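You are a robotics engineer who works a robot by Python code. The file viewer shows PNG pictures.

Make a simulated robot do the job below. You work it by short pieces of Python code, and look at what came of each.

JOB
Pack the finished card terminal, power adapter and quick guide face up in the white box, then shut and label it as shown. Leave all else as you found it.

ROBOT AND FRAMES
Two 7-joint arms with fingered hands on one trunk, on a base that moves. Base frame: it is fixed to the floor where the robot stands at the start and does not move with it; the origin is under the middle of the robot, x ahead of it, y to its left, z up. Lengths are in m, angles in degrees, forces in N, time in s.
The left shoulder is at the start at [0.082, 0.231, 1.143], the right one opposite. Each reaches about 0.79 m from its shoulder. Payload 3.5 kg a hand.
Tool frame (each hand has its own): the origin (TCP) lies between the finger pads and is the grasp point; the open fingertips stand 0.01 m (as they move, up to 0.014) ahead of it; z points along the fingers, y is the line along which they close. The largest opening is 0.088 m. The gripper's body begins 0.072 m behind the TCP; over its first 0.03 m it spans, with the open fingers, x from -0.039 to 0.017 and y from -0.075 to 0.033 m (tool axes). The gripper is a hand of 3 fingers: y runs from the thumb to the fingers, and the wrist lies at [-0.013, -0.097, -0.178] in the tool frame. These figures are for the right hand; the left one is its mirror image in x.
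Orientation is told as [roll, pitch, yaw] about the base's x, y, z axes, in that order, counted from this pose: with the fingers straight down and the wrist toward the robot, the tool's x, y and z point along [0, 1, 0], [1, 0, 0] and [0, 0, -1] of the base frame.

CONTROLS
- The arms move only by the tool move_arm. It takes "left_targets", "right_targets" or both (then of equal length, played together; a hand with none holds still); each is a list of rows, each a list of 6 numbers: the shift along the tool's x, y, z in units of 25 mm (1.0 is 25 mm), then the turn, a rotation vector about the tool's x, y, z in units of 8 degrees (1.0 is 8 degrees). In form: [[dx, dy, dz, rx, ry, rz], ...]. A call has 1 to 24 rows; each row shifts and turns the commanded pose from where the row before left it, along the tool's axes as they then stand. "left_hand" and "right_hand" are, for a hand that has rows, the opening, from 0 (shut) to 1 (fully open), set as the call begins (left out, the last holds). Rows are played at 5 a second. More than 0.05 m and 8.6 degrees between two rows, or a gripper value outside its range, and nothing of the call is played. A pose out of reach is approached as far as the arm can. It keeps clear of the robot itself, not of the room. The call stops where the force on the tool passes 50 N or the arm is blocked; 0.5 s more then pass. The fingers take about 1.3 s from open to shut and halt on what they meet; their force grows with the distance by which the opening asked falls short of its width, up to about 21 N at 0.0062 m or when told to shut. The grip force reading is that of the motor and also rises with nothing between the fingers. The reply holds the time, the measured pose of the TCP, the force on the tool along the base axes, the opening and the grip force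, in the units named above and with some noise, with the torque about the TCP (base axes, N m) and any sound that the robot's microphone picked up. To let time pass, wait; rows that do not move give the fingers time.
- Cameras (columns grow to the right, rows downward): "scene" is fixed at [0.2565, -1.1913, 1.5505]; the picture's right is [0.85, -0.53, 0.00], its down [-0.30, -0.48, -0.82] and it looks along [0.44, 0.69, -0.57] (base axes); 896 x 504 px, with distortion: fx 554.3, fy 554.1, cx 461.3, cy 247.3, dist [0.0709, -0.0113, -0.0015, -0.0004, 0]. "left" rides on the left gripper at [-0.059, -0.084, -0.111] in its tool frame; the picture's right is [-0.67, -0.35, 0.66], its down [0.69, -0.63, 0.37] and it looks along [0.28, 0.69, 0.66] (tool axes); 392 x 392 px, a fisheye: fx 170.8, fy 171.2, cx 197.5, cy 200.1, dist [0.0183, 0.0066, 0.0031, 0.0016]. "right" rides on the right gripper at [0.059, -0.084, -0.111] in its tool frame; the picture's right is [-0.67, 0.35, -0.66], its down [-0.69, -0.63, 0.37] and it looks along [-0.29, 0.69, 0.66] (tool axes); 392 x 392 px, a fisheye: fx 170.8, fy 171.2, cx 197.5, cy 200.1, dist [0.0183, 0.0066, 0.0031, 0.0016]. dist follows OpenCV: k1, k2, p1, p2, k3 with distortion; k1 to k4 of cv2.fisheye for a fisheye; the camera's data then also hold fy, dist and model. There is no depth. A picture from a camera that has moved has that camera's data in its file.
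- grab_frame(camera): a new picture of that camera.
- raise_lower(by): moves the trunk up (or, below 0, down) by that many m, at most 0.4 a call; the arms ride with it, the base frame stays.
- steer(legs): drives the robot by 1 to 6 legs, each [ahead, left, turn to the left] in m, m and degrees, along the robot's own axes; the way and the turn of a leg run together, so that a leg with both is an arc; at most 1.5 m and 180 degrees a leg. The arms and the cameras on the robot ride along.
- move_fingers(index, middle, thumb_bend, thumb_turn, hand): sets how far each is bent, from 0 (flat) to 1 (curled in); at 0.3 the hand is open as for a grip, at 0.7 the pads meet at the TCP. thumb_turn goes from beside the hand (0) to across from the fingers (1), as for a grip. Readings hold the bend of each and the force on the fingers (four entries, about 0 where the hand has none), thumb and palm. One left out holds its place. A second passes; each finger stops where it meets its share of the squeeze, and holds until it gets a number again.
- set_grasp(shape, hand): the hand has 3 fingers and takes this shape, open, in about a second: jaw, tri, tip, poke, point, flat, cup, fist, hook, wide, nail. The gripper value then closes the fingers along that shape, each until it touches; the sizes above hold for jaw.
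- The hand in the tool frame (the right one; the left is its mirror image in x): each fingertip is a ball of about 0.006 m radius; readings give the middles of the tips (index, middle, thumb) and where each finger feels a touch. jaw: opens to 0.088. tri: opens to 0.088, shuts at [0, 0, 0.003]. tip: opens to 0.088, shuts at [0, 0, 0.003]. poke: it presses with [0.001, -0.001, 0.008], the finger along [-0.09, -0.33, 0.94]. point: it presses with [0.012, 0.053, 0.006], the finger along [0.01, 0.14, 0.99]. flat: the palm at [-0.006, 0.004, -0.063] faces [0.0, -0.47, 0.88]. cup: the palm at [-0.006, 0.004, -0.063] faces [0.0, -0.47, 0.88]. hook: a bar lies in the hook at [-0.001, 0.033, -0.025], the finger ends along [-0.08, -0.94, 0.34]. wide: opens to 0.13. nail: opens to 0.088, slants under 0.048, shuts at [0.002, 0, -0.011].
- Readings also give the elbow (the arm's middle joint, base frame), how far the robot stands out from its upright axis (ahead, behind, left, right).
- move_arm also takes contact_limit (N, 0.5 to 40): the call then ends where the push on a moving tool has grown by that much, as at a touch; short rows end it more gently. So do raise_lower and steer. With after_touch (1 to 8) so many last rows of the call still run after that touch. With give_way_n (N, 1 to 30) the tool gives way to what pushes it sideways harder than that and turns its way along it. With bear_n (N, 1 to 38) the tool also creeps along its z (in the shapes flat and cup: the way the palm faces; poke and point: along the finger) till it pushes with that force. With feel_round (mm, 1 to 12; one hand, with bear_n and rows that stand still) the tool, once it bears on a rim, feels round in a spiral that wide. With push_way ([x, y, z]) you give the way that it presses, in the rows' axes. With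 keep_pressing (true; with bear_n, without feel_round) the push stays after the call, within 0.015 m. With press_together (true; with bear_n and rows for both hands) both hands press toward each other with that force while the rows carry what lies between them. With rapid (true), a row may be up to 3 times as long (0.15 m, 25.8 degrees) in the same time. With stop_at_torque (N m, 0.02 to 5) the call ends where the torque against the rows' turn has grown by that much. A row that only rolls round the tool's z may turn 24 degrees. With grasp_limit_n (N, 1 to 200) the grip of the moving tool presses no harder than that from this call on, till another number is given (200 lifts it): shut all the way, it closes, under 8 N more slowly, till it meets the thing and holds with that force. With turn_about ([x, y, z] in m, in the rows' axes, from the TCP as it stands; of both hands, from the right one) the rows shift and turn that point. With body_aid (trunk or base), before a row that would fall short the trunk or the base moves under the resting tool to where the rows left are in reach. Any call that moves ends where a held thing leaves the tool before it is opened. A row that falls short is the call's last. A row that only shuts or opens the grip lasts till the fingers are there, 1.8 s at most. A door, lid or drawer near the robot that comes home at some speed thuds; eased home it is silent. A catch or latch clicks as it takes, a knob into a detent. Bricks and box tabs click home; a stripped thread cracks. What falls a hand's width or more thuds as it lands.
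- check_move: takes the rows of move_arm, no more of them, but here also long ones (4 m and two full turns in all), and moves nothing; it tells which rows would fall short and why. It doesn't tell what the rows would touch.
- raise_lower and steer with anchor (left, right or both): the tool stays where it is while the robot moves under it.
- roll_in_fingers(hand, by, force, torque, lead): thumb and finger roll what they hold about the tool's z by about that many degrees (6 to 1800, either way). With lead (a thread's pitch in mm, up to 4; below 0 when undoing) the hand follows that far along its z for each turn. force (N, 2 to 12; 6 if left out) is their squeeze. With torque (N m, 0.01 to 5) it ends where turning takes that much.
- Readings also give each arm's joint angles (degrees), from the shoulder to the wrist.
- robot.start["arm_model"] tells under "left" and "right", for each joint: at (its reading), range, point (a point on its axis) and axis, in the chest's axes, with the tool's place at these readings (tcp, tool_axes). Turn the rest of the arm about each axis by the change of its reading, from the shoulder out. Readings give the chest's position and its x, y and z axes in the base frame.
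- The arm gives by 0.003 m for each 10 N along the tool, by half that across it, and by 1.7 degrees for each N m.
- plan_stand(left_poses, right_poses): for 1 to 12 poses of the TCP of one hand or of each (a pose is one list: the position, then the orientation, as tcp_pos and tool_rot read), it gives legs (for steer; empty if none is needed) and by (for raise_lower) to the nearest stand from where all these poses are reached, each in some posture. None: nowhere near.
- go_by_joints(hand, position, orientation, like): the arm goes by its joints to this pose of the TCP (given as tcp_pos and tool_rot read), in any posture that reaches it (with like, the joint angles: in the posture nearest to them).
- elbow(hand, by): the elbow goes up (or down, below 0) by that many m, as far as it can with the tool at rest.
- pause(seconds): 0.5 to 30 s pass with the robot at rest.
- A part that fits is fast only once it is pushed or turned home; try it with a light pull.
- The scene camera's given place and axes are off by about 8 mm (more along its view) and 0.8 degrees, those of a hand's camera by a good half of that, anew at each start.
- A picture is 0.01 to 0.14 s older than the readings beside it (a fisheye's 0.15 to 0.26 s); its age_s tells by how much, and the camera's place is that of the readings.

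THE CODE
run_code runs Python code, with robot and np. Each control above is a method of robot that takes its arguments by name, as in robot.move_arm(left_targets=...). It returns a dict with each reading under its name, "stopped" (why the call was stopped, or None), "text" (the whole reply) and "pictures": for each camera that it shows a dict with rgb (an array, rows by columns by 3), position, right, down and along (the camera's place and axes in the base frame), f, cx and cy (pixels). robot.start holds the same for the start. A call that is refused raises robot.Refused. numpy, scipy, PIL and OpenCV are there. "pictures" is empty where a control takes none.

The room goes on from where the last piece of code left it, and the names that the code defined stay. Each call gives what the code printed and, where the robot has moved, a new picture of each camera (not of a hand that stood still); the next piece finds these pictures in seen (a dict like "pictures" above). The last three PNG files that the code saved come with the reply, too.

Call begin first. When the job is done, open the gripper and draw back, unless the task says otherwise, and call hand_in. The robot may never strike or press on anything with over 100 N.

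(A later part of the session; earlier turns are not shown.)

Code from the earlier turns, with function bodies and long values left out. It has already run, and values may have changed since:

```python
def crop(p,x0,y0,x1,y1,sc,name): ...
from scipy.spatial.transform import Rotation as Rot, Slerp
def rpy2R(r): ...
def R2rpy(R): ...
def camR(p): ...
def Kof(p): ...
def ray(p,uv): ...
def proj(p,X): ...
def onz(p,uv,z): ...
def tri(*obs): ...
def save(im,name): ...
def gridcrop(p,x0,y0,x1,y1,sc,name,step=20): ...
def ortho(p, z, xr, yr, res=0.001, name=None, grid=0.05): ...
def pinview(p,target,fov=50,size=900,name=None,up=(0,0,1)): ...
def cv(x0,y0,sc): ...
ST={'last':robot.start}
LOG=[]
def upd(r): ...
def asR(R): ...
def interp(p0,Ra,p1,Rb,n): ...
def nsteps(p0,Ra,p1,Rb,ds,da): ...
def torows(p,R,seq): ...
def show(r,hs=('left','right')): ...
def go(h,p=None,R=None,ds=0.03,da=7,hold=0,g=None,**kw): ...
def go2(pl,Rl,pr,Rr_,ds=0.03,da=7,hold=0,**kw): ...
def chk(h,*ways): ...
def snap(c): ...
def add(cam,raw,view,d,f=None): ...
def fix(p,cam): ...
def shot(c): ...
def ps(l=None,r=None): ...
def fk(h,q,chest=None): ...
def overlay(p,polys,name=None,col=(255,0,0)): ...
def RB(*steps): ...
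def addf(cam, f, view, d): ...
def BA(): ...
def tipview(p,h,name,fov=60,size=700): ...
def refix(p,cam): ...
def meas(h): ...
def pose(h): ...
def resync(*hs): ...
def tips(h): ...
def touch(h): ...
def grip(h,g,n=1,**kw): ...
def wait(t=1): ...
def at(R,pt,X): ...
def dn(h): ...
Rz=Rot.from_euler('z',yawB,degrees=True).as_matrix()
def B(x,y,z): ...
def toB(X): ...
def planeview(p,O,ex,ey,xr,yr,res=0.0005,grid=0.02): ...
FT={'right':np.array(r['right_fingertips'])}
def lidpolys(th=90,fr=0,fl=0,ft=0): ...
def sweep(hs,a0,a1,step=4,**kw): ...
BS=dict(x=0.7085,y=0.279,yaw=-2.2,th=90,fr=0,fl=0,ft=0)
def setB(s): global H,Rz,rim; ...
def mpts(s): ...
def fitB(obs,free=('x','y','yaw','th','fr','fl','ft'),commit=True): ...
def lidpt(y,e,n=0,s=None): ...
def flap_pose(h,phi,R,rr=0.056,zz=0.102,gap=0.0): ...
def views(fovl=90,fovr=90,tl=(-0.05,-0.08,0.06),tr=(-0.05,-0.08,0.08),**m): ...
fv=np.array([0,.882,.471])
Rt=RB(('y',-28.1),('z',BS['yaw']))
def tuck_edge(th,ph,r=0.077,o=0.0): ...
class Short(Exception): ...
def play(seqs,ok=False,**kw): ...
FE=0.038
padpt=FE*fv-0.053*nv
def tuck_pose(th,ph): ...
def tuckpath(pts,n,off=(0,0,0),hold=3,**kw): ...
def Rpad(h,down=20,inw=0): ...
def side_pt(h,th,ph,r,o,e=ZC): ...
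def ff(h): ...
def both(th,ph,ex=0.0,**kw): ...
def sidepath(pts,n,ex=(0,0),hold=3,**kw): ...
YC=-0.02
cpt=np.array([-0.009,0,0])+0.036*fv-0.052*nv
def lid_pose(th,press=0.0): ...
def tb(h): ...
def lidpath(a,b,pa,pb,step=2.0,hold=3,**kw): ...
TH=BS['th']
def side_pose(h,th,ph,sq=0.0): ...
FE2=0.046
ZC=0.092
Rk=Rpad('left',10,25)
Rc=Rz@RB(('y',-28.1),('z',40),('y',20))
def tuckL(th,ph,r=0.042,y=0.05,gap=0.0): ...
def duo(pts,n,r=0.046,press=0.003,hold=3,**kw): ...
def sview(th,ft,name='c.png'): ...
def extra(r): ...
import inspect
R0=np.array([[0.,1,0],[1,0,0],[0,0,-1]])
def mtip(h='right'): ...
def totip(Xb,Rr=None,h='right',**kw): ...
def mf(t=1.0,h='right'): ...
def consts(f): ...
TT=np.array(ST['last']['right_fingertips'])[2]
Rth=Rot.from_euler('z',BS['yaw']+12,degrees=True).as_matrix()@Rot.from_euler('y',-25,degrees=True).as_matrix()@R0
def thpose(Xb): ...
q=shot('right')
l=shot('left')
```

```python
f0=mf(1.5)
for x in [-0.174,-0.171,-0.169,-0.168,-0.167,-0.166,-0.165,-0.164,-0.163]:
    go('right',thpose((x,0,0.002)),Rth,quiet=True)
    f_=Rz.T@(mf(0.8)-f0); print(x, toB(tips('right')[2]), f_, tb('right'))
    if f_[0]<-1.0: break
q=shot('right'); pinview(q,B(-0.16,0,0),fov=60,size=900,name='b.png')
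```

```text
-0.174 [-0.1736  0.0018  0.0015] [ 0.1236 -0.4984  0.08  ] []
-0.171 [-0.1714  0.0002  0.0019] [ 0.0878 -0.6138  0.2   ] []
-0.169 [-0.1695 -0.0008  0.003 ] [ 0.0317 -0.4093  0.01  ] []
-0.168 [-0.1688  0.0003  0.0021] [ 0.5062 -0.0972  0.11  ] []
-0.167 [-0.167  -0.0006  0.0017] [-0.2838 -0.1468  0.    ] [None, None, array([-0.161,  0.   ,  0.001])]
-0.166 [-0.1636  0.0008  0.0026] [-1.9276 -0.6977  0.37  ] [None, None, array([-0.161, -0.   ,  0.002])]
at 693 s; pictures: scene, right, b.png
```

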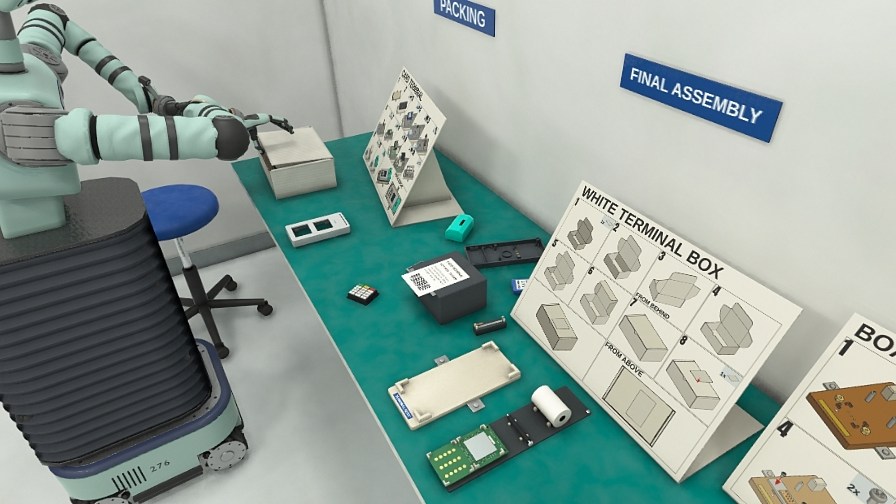

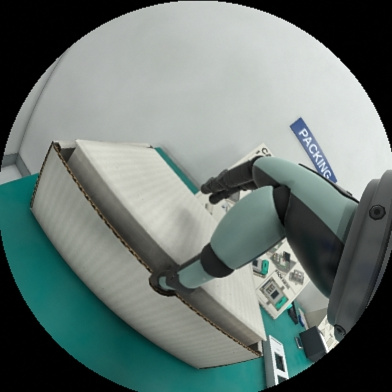

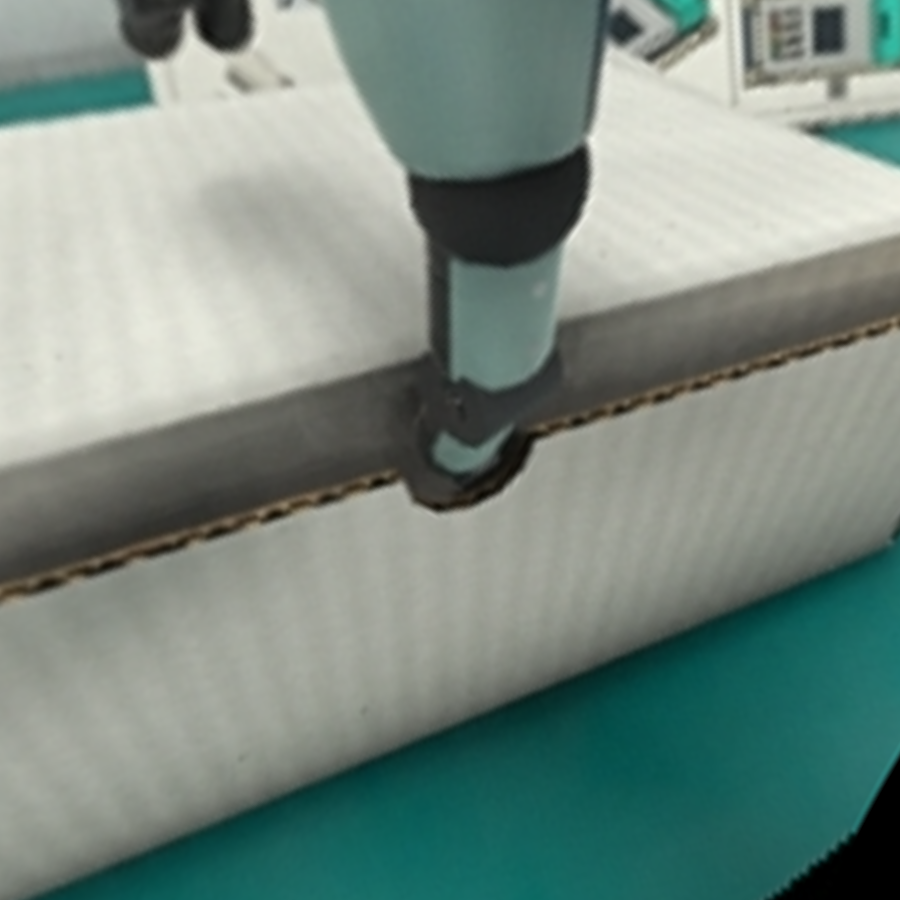

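```python
def tk(th,ph,r,o=0.0,y=0.0):
    a=np.radians(th); b=np.radians(th-ph)
    return np.array([-0.16*np.cos(a)-r*np.cos(b)+o*np.sin(b), y, 0.16*np.sin(a)+r*np.sin(b)+o*np.cos(b)])
def phwall(th): return th+90-np.degrees(np.arcsin((0.1605-0.16*np.cos(np.radians(th)))/0.077))
for th in [9,12,15,18,21,24]:
    go('right',thpose(tk(th,phwall(th)+2,0.016,0.0062)),Rth,quiet=True)
    f_=Rz.T@(mf(0.6)-f0); print(th, toB(tips('right')[2]), f_, tb('right'))
    if f_[0]<-2.6: break
p=shot('scene'); pinview(p,B(-0.1,0,0.02),fov=14,size=900,name='a.png')
q=shot('right'); pinview(q,B(-0.16,0,0.02),fov=90,size=900,name='b.png')
```

```text
9 [-0.1625  0.0011  0.0109] [-1.6534 -0.794   0.86  ] [None, None, array([-0.156,  0.001,  0.011])]
12 [-0.16    0.0004  0.0189] [-2.1123 -1.5476  0.4   ] [None, None, array([-0.155,  0.001,  0.018])]
15 [-0.1596  0.0016  0.0261] [-1.546  -0.4478  0.85  ] [None, None, array([-0.154,  0.002,  0.027])]
18 [-0.1569  0.0019  0.0324] [-3.1302 -0.2754  0.81  ] [None, None, array([-0.152,  0.002,  0.033])]
at 701 s; pictures: scene, right, a.png, b.png
```

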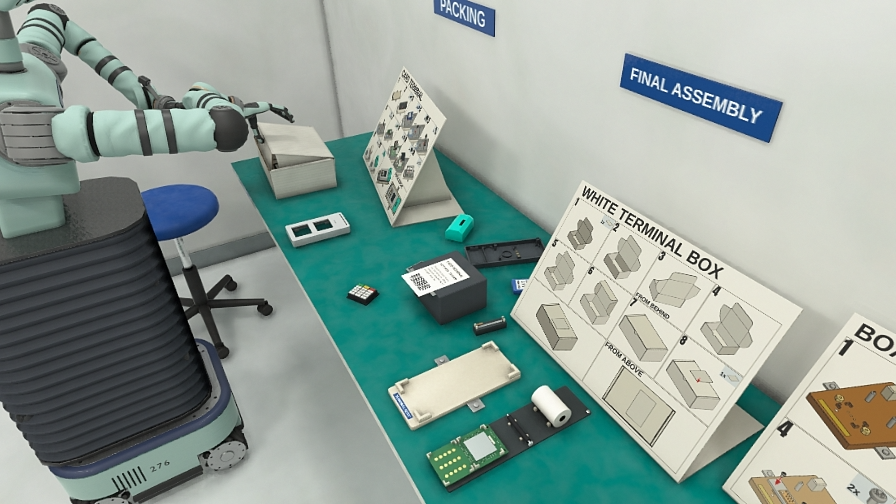

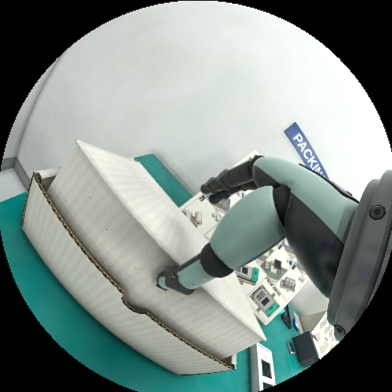

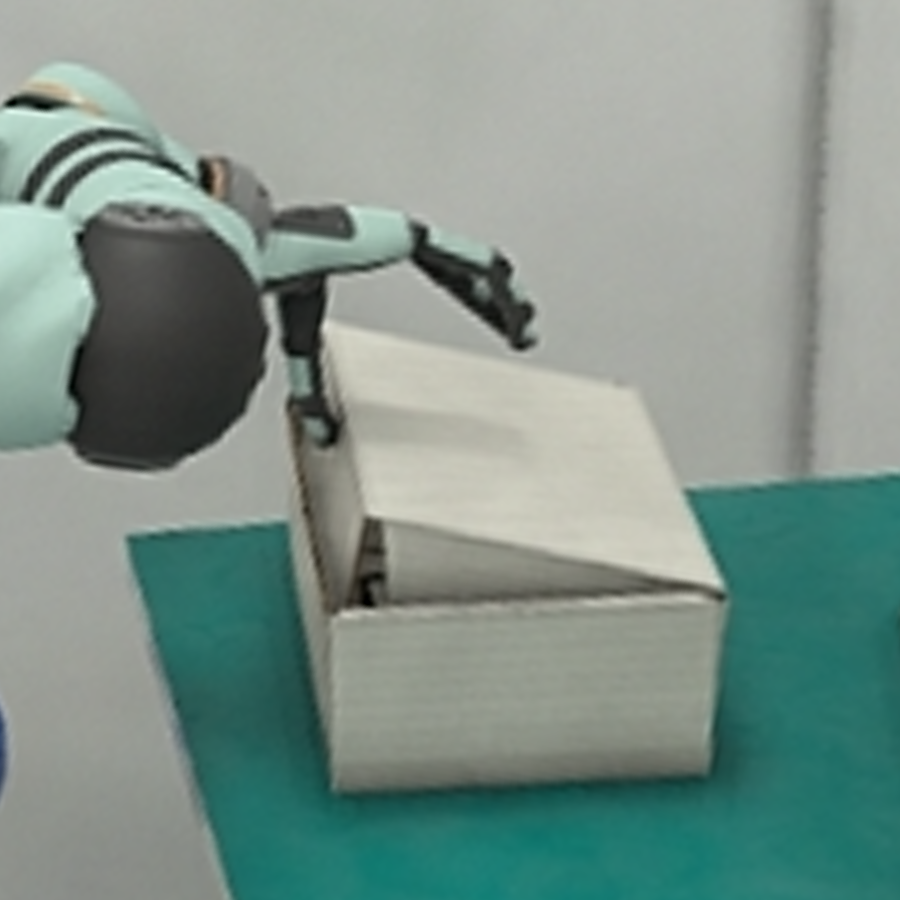

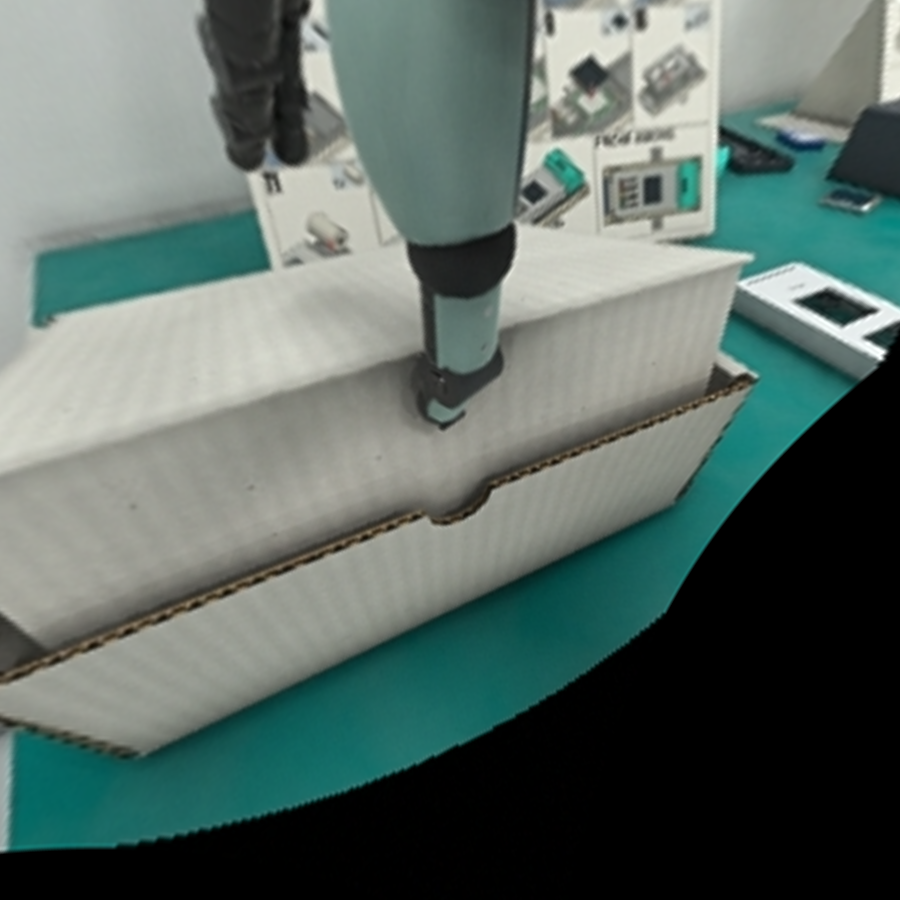

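```python
go('right',thpose(tk(18,phwall(18),0.016,0.014)),Rth,hold=1,quiet=True)
go('right',thpose(tk(18,phwall(18),0.04,0.014)),Rth,hold=1,quiet=True)
print(Rz.T@(mf(0.6)-f0))
for th in [18,21,24,27,30]:
    go('right',thpose(tk(th,phwall(th)+2,0.04,0.007)),Rth,quiet=True)
    f_=Rz.T@(mf(0.6)-f0); print(th, toB(tips('right')[2]), f_, tb('right'))
    if f_[0]<-2.6: break
p=shot('scene'); pinview(p,B(-0.1,0,0.02),fov=14,size=900,name='a.png')
q=shot('right'); pinview(q,B(-0.16,0,0.02),fov=90,size=900,name='b.png')
```

```text
[ 0.3147 -0.575   0.07  ]
18 [-0.1639  0.0004  0.0097] [-0.139  -0.7333  0.12  ] [None, None, array([-0.157,  0.   ,  0.008])]
21 [-0.1612  0.0009  0.0176] [-0.8058 -0.2432  0.39  ] [None, None, array([-0.156,  0.001,  0.015])]
24 [-0.1565 -0.0003  0.0281] [-1.2835 -0.9286  0.    ] [None, None, array([-0.154,  0.001,  0.026])]
27 [-0.1571  0.0025  0.0362] [-0.8872 -0.5559  0.35  ] [None, None, array([-0.151,  0.002,  0.036])]
30 [-0.1521  0.001   0.0438] [-1.4516 -0.5568  0.1   ] [None, None, array([-0.146,  0.003,  0.043])]
at 712 s; pictures: scene, right, a.png, b.png
```

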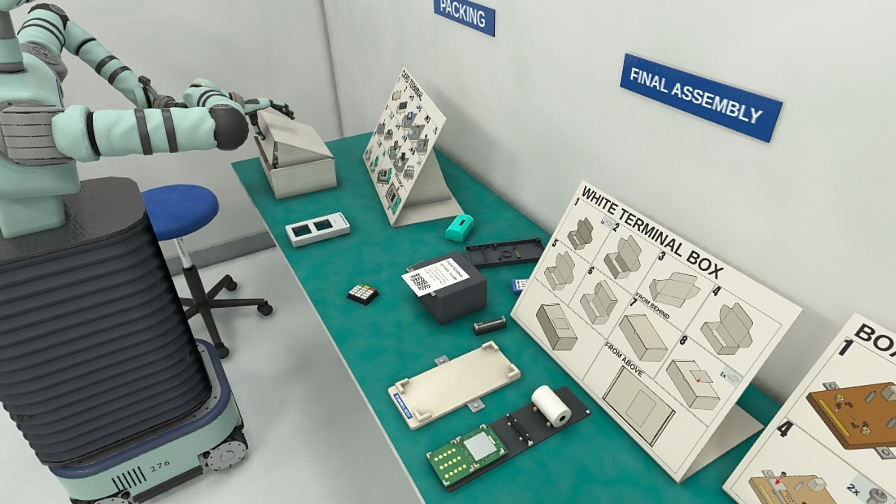

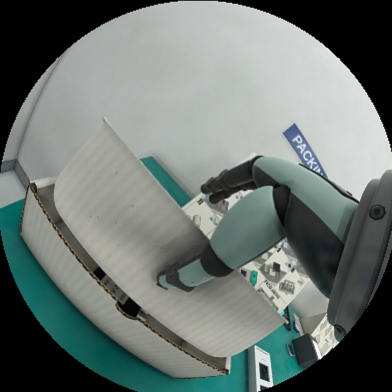

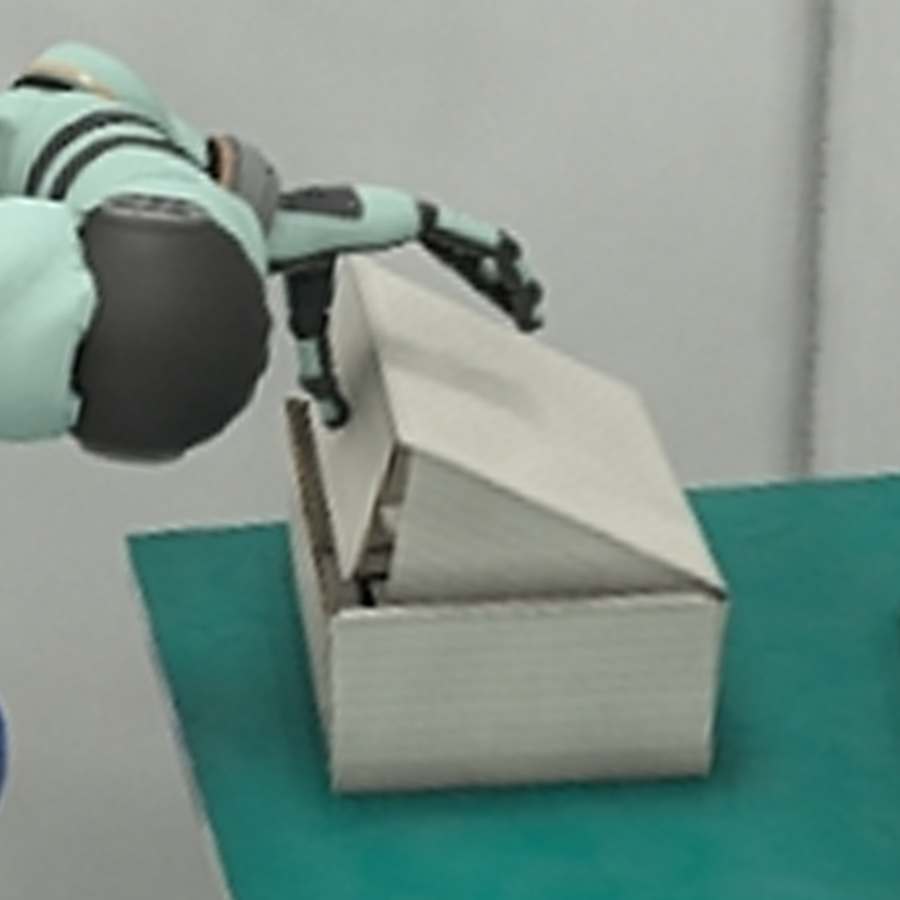

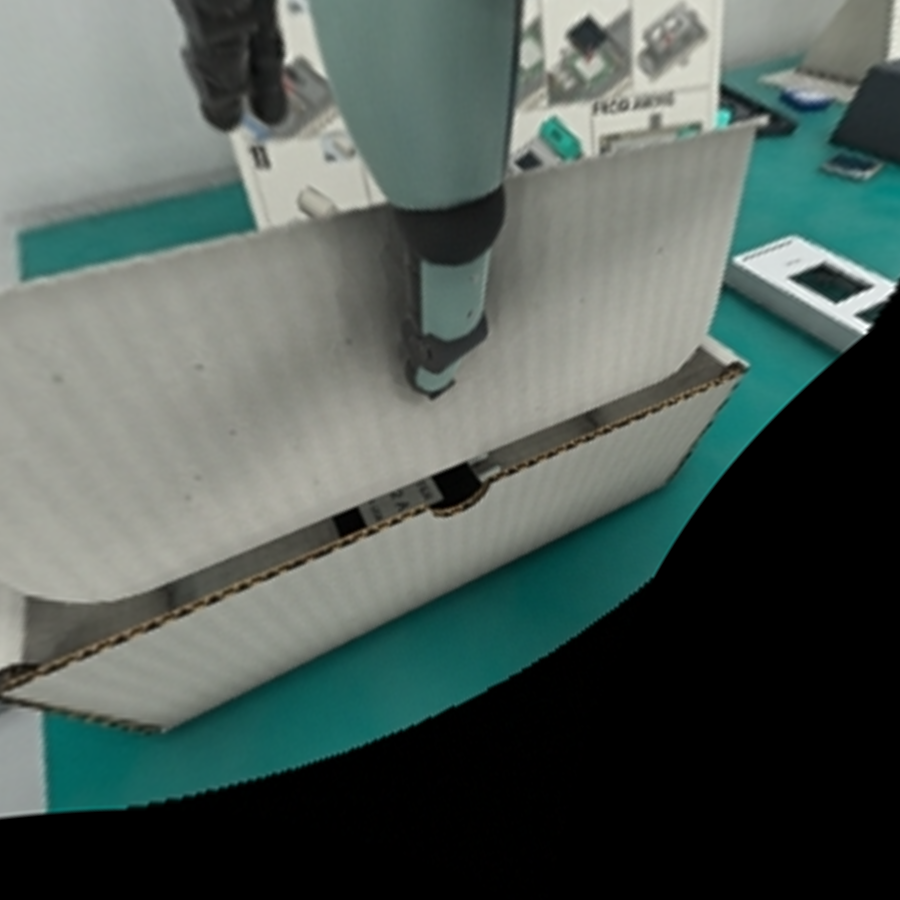

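```python
go('right',thpose(tk(32,106,0.04,0.007)),Rth,quiet=True)
go('right',thpose((-0.165,0,0.055)),Rth,ds=0.006,quiet=True)
go('right',thpose((-0.19,0,0.075)),Rth,ds=0.01,quiet=True)
go('right',thpose((-0.24,-0.03,0.10)),Rth,hold=3,quiet=True)
wait(1)
sview(32,93)
views(90,90,tl=(-0.12,0,0.04),tr=(-0.12,0,0.04),th=32)
```

```text
at 719 s; pictures: scene, right, c.png, a.png, b.png
```

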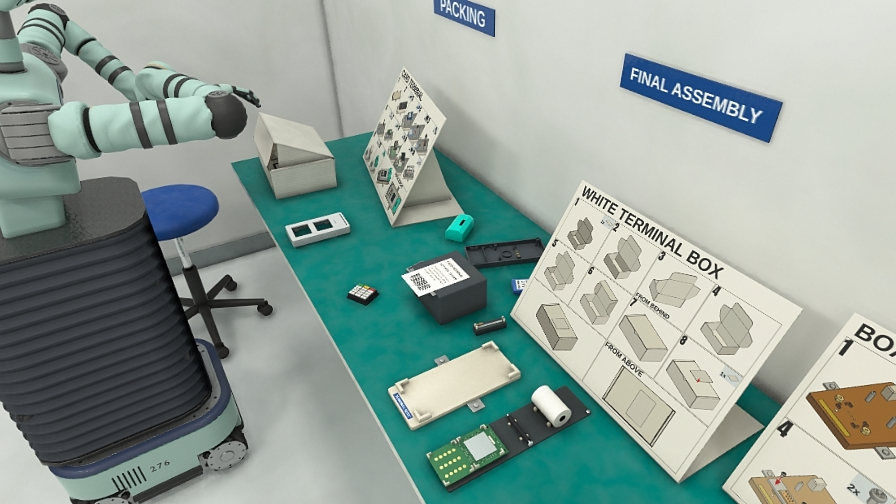

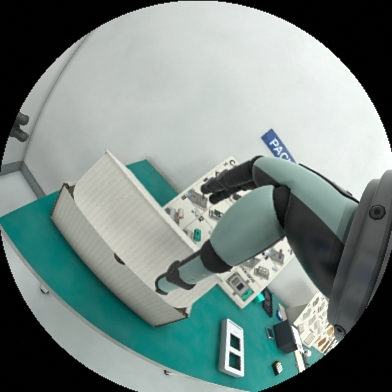

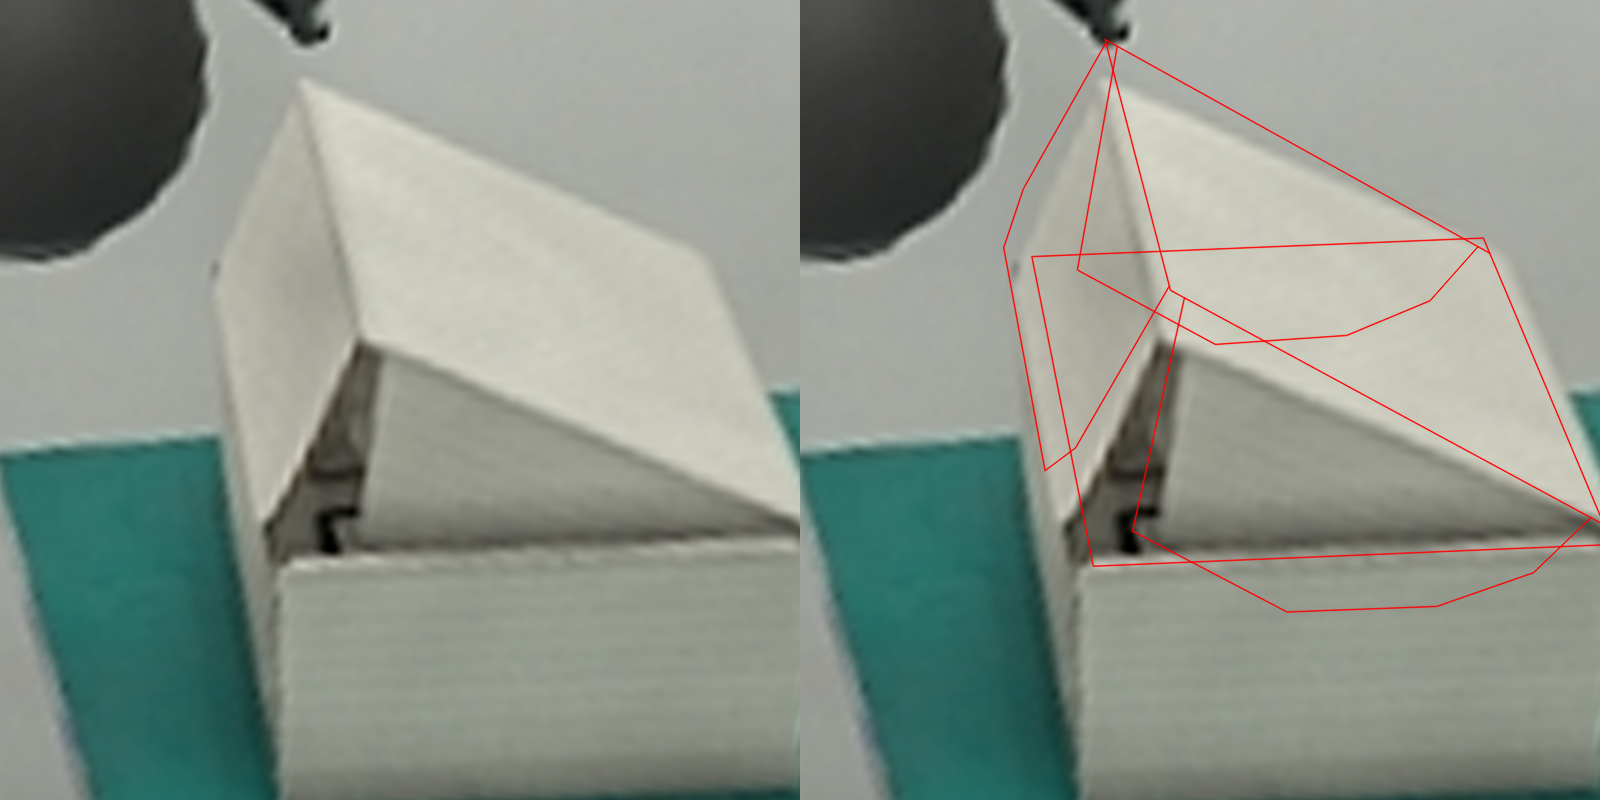

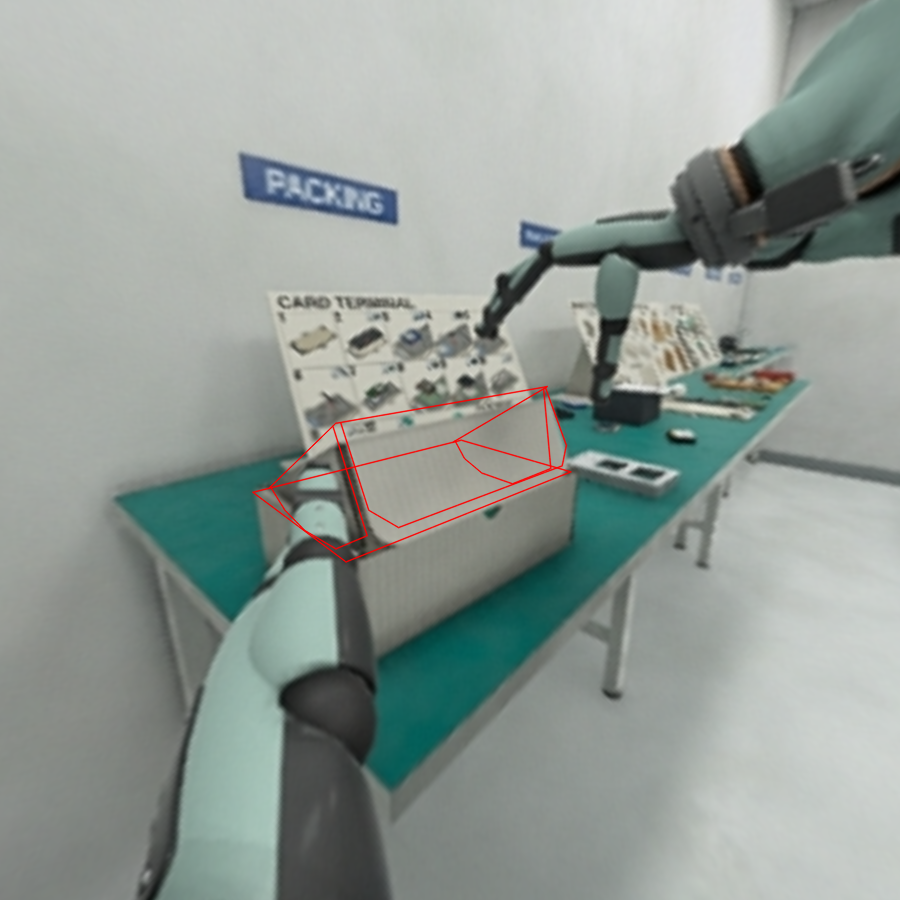

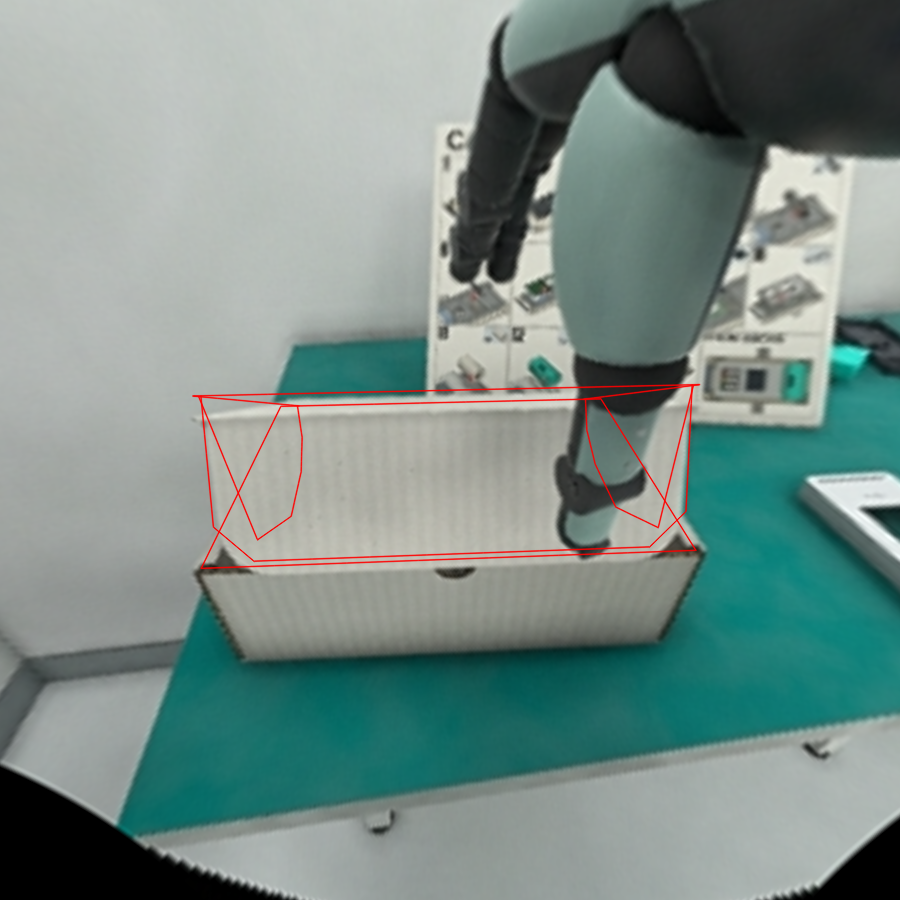

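```python
go('right',thpose((-0.27,-0.05,0.15)),Rth,quiet=True)
upd(robot.set_grasp(shape='flat',hand='right')); wait(1)
d_=Rc@fv; ax=np.cross([0,0,1],d_); ax/=np.linalg.norm(ax)
Rc15=Rc.copy()
Rc=Rot.from_rotvec(np.radians(9)*ax).as_matrix()@Rc15
print(Rc@fv, lid_pose(33,0.0))
def edgeL(th,ph,y=0.06,under=0.0075,over=0.011):
    E=B(*tk(th,ph,0.077,0,y)); d=Rk@fv
    up=np.array([0,0,1.])-d*d[2]; up/=np.linalg.norm(up)
    return E+d*over-up*under-Rk@FT['left'][0]
print(chk('right',(lid_pose(33,0.0)+[0,0,0.03],Rc),(lid_pose(33,0.0),Rc))['text'])
print(chk('left',(edgeL(27,88,under=0.02,over=-0.02),Rk),(edgeL(27,88,under=0.02,over=0.004),Rk),(edgeL(33,60),Rk),(edgeL(33,30),Rk))['text'])
pL=edgeL(27,88,under=0.02,over=0.004); print([toB(pL+Rk@t) for t in FT['left']], toB(pL+Rk@np.array([-0.059,-0.084,-0.111])), toB(pL+Rk@np.array([0.013,-0.097,-0.178])))
```

```text
[ 0.7512  0.5172 -0.4097] [0.5293 0.2689 0.9417]
every row is in reach
right fingertips at the last pose, as now bent (base frame): [[0.594, 0.31, 0.966], [0.613, 0.3, 0.961], [0.557, 0.312, 0.991]]
every row is in reach
right fingertips at the last pose, as now bent (base frame): [[0.594, 0.31, 0.966], [0.613, 0.3, 0.961], [0.557, 0.312, 0.991]]
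every row is in reach
left fingertips at the last pose, as now bent (base frame): [[0.528, 0.365, 0.964], [0.532, 0.362, 0.944], [0.499, 0.383, 0.995]]
every row is in reach
left fingertips at the last pose, as now bent (base frame): [[0.528, 0.365, 0.964], [0.532, 0.362, 0.944], [0.499, 0.383, 0.995]]
[array([-0.1795,  0.0598, -0.0151]), array([-0.1769,  0.0535, -0.0357]), array([-0.2095,  0.0731,  0.0145])] [-0.3396  0.1357  0.0654] [-0.3669  0.2069  0.002 ]
at 722 s; pictures: scene, right
```

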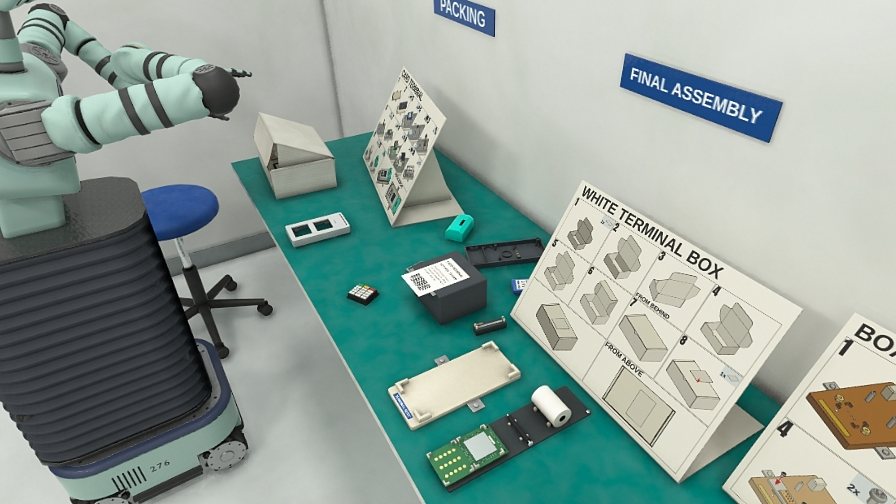

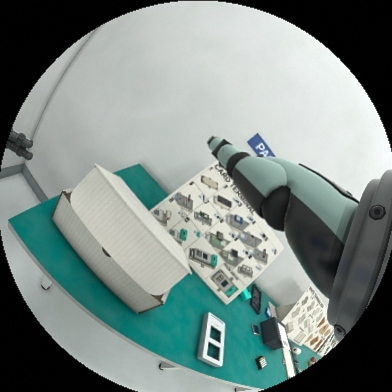

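```python
go('right',lid_pose(33,0.0)+[0,0,0.04],Rc,quiet=True)
go('right',lid_pose(33,0.0),Rc,ds=0.015,hold=1,quiet=True)
go('left',edgeL(27,88,under=0.02,over=-0.04),Rk,ds=0.02,quiet=True)
go('left',edgeL(27,88,under=0.02,over=0.005),Rk,ds=0.01,hold=3,quiet=True)
print([toB(t) for t in tips('left')], ff('left'), ff('right'))
sview(27,88)
views(60,70,tl=(-0.17,0.05,0.02),tr=(-0.17,0.03,0.03),th=27,ft=88)
```

```text
[array([-0.179 ,  0.0597, -0.014 ]), array([-0.1763,  0.0557, -0.0343]), array([-0.2089,  0.073 ,  0.0157])] 1.1 0.2
at 728 s; pictures: scene, right, left, c.png, a.png, b.png
```

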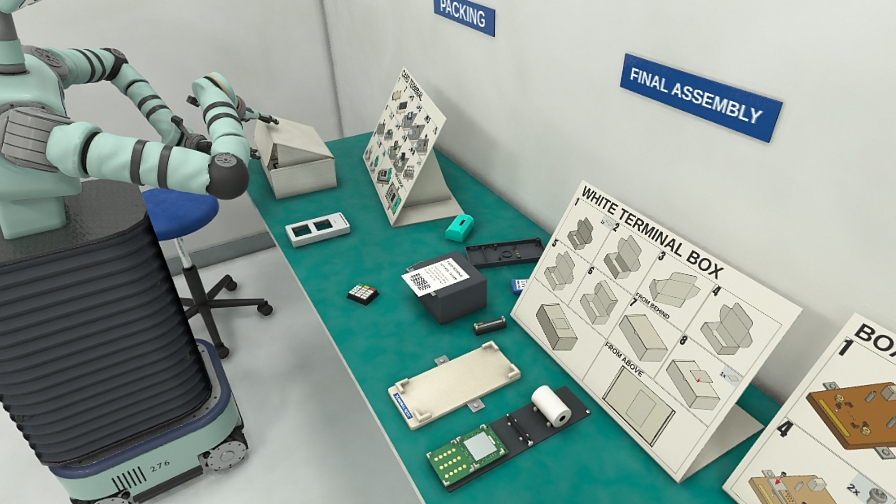

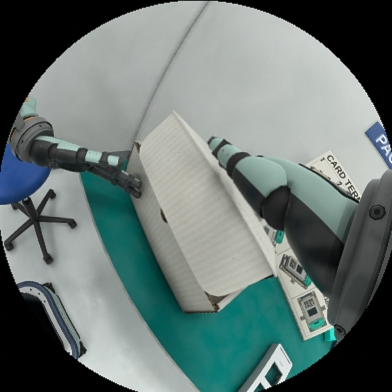

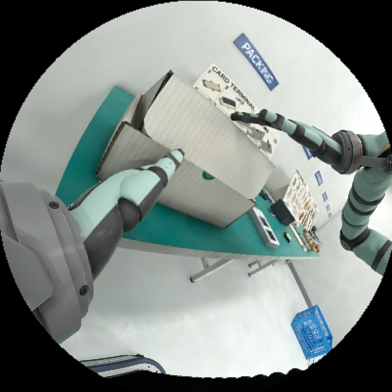

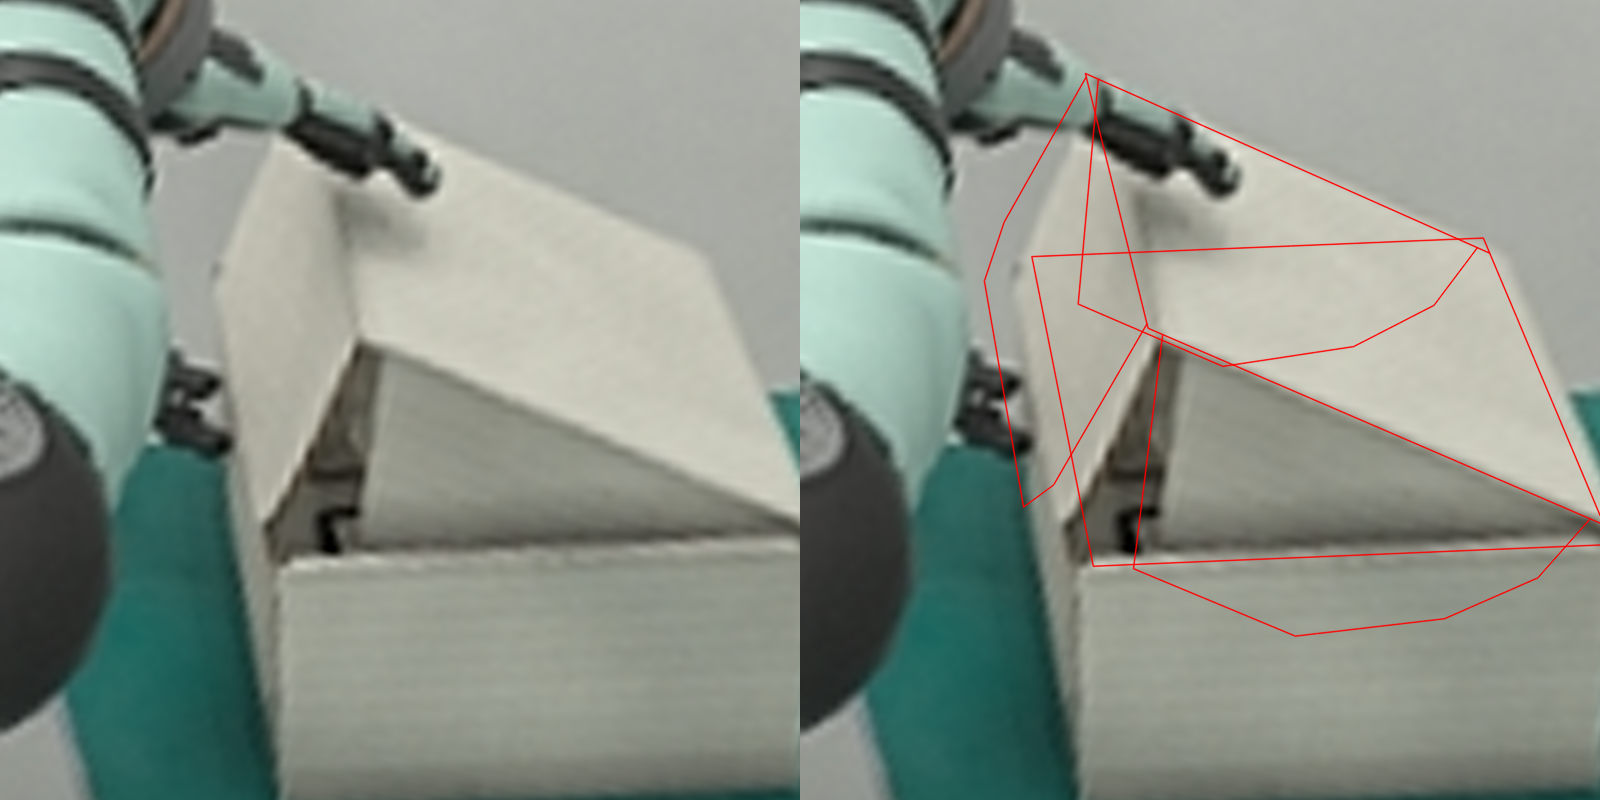

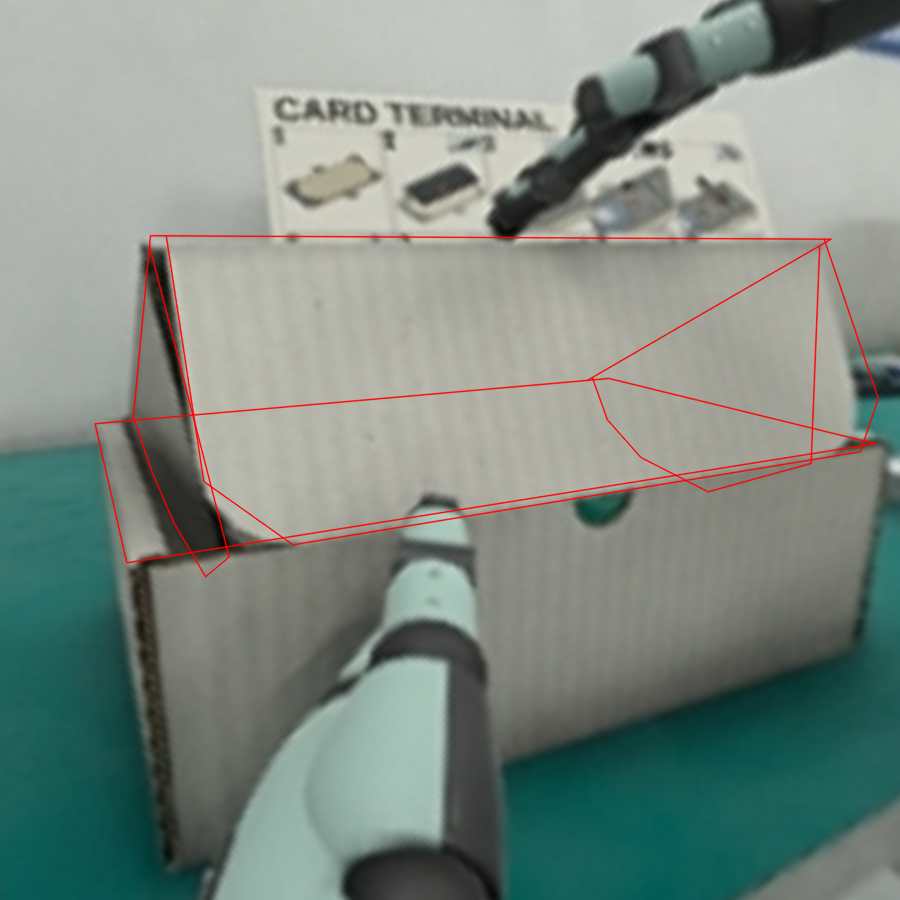

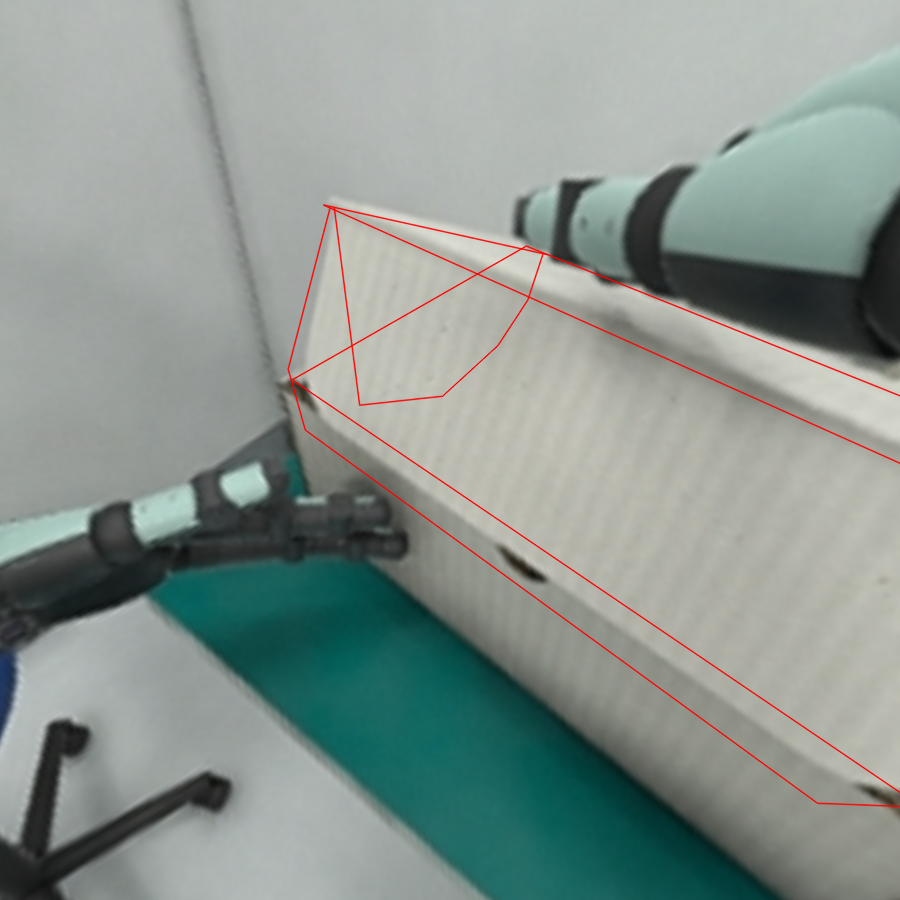

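```python
upd(robot.move_fingers(middle=0.35,hand='left')); wait(0.6)
print([toB(t) for t in tips('left')])
def idx(Xb): return B(*Xb)-Rk@FT['left'][0]
fl0=mf(1.0,'left'); fr0=np.array(ST['last']['right_mean force'])
def both_f(t=0.6):
    a=mf(t,'left'); return (Rz.T@(a-fl0)).round(2), (Rz.T@(np.array(ST['last']['right_mean force'])-fr0)).round(2)
for X in [(-0.175,0.06,-0.014),(-0.173,0.06,-0.014),(-0.1725,0.06,-0.005),(-0.172,0.06,0.003),(-0.170,0.06,0.009),(-0.162,0.06,0.012)]:
    go('left',idx(X),Rk,ds=0.004,quiet=True)
    print(toB(tips('left')[0]), *both_f(), tb('left'), tb('right'))
sview(33,93)
views(60,70,tl=(-0.17,0.05,0.02),tr=(-0.17,0.03,0.03),th=33,ft=93)
```

```text
[array([-0.179 ,  0.0595, -0.0138]), array([-0.187 ,  0.0444, -0.033 ]), array([-0.209 ,  0.0728,  0.0159])]
[-0.175   0.0589 -0.0155] [-1.71 -0.28  0.19] [ 0.17  0.06 -0.64] [array([-0.168,  0.06 , -0.013]), None, None] []
[-0.1762  0.0585 -0.0137] [-3.36  0.04  0.53] [-0.28 -0.05  0.03] [array([-0.168,  0.058, -0.011]), None, None] []
[-0.1728  0.0601 -0.0086] [-2.13 -0.36 -1.18] [ 0.8  -0.17 -0.13] [array([-0.165,  0.061, -0.005]), None, None] []
[-0.1725  0.0584  0.0015] [-0.98  0.05 -0.22] [ 0.42 -0.13 -0.44] [array([-0.164,  0.06 ,  0.002]), None, None] []
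[-0.1713  0.0596  0.0057] [-1.68 -0.37 -0.61] [0.33 0.17 0.13] [array([-0.166,  0.061,  0.004]), None, None] []
[-0.1626  0.0596  0.0088] [-2.38  0.14 -0.8 ] [ 0.47 -0.38  0.94] [array([-0.158,  0.06 ,  0.012]), array([-0.164,  0.041, -0.006]), None] [array([-0.128,  0.01 ,  0.083]), None, None]
at 739 s; pictures: scene, right, left, c.png, a.png, b.png
```

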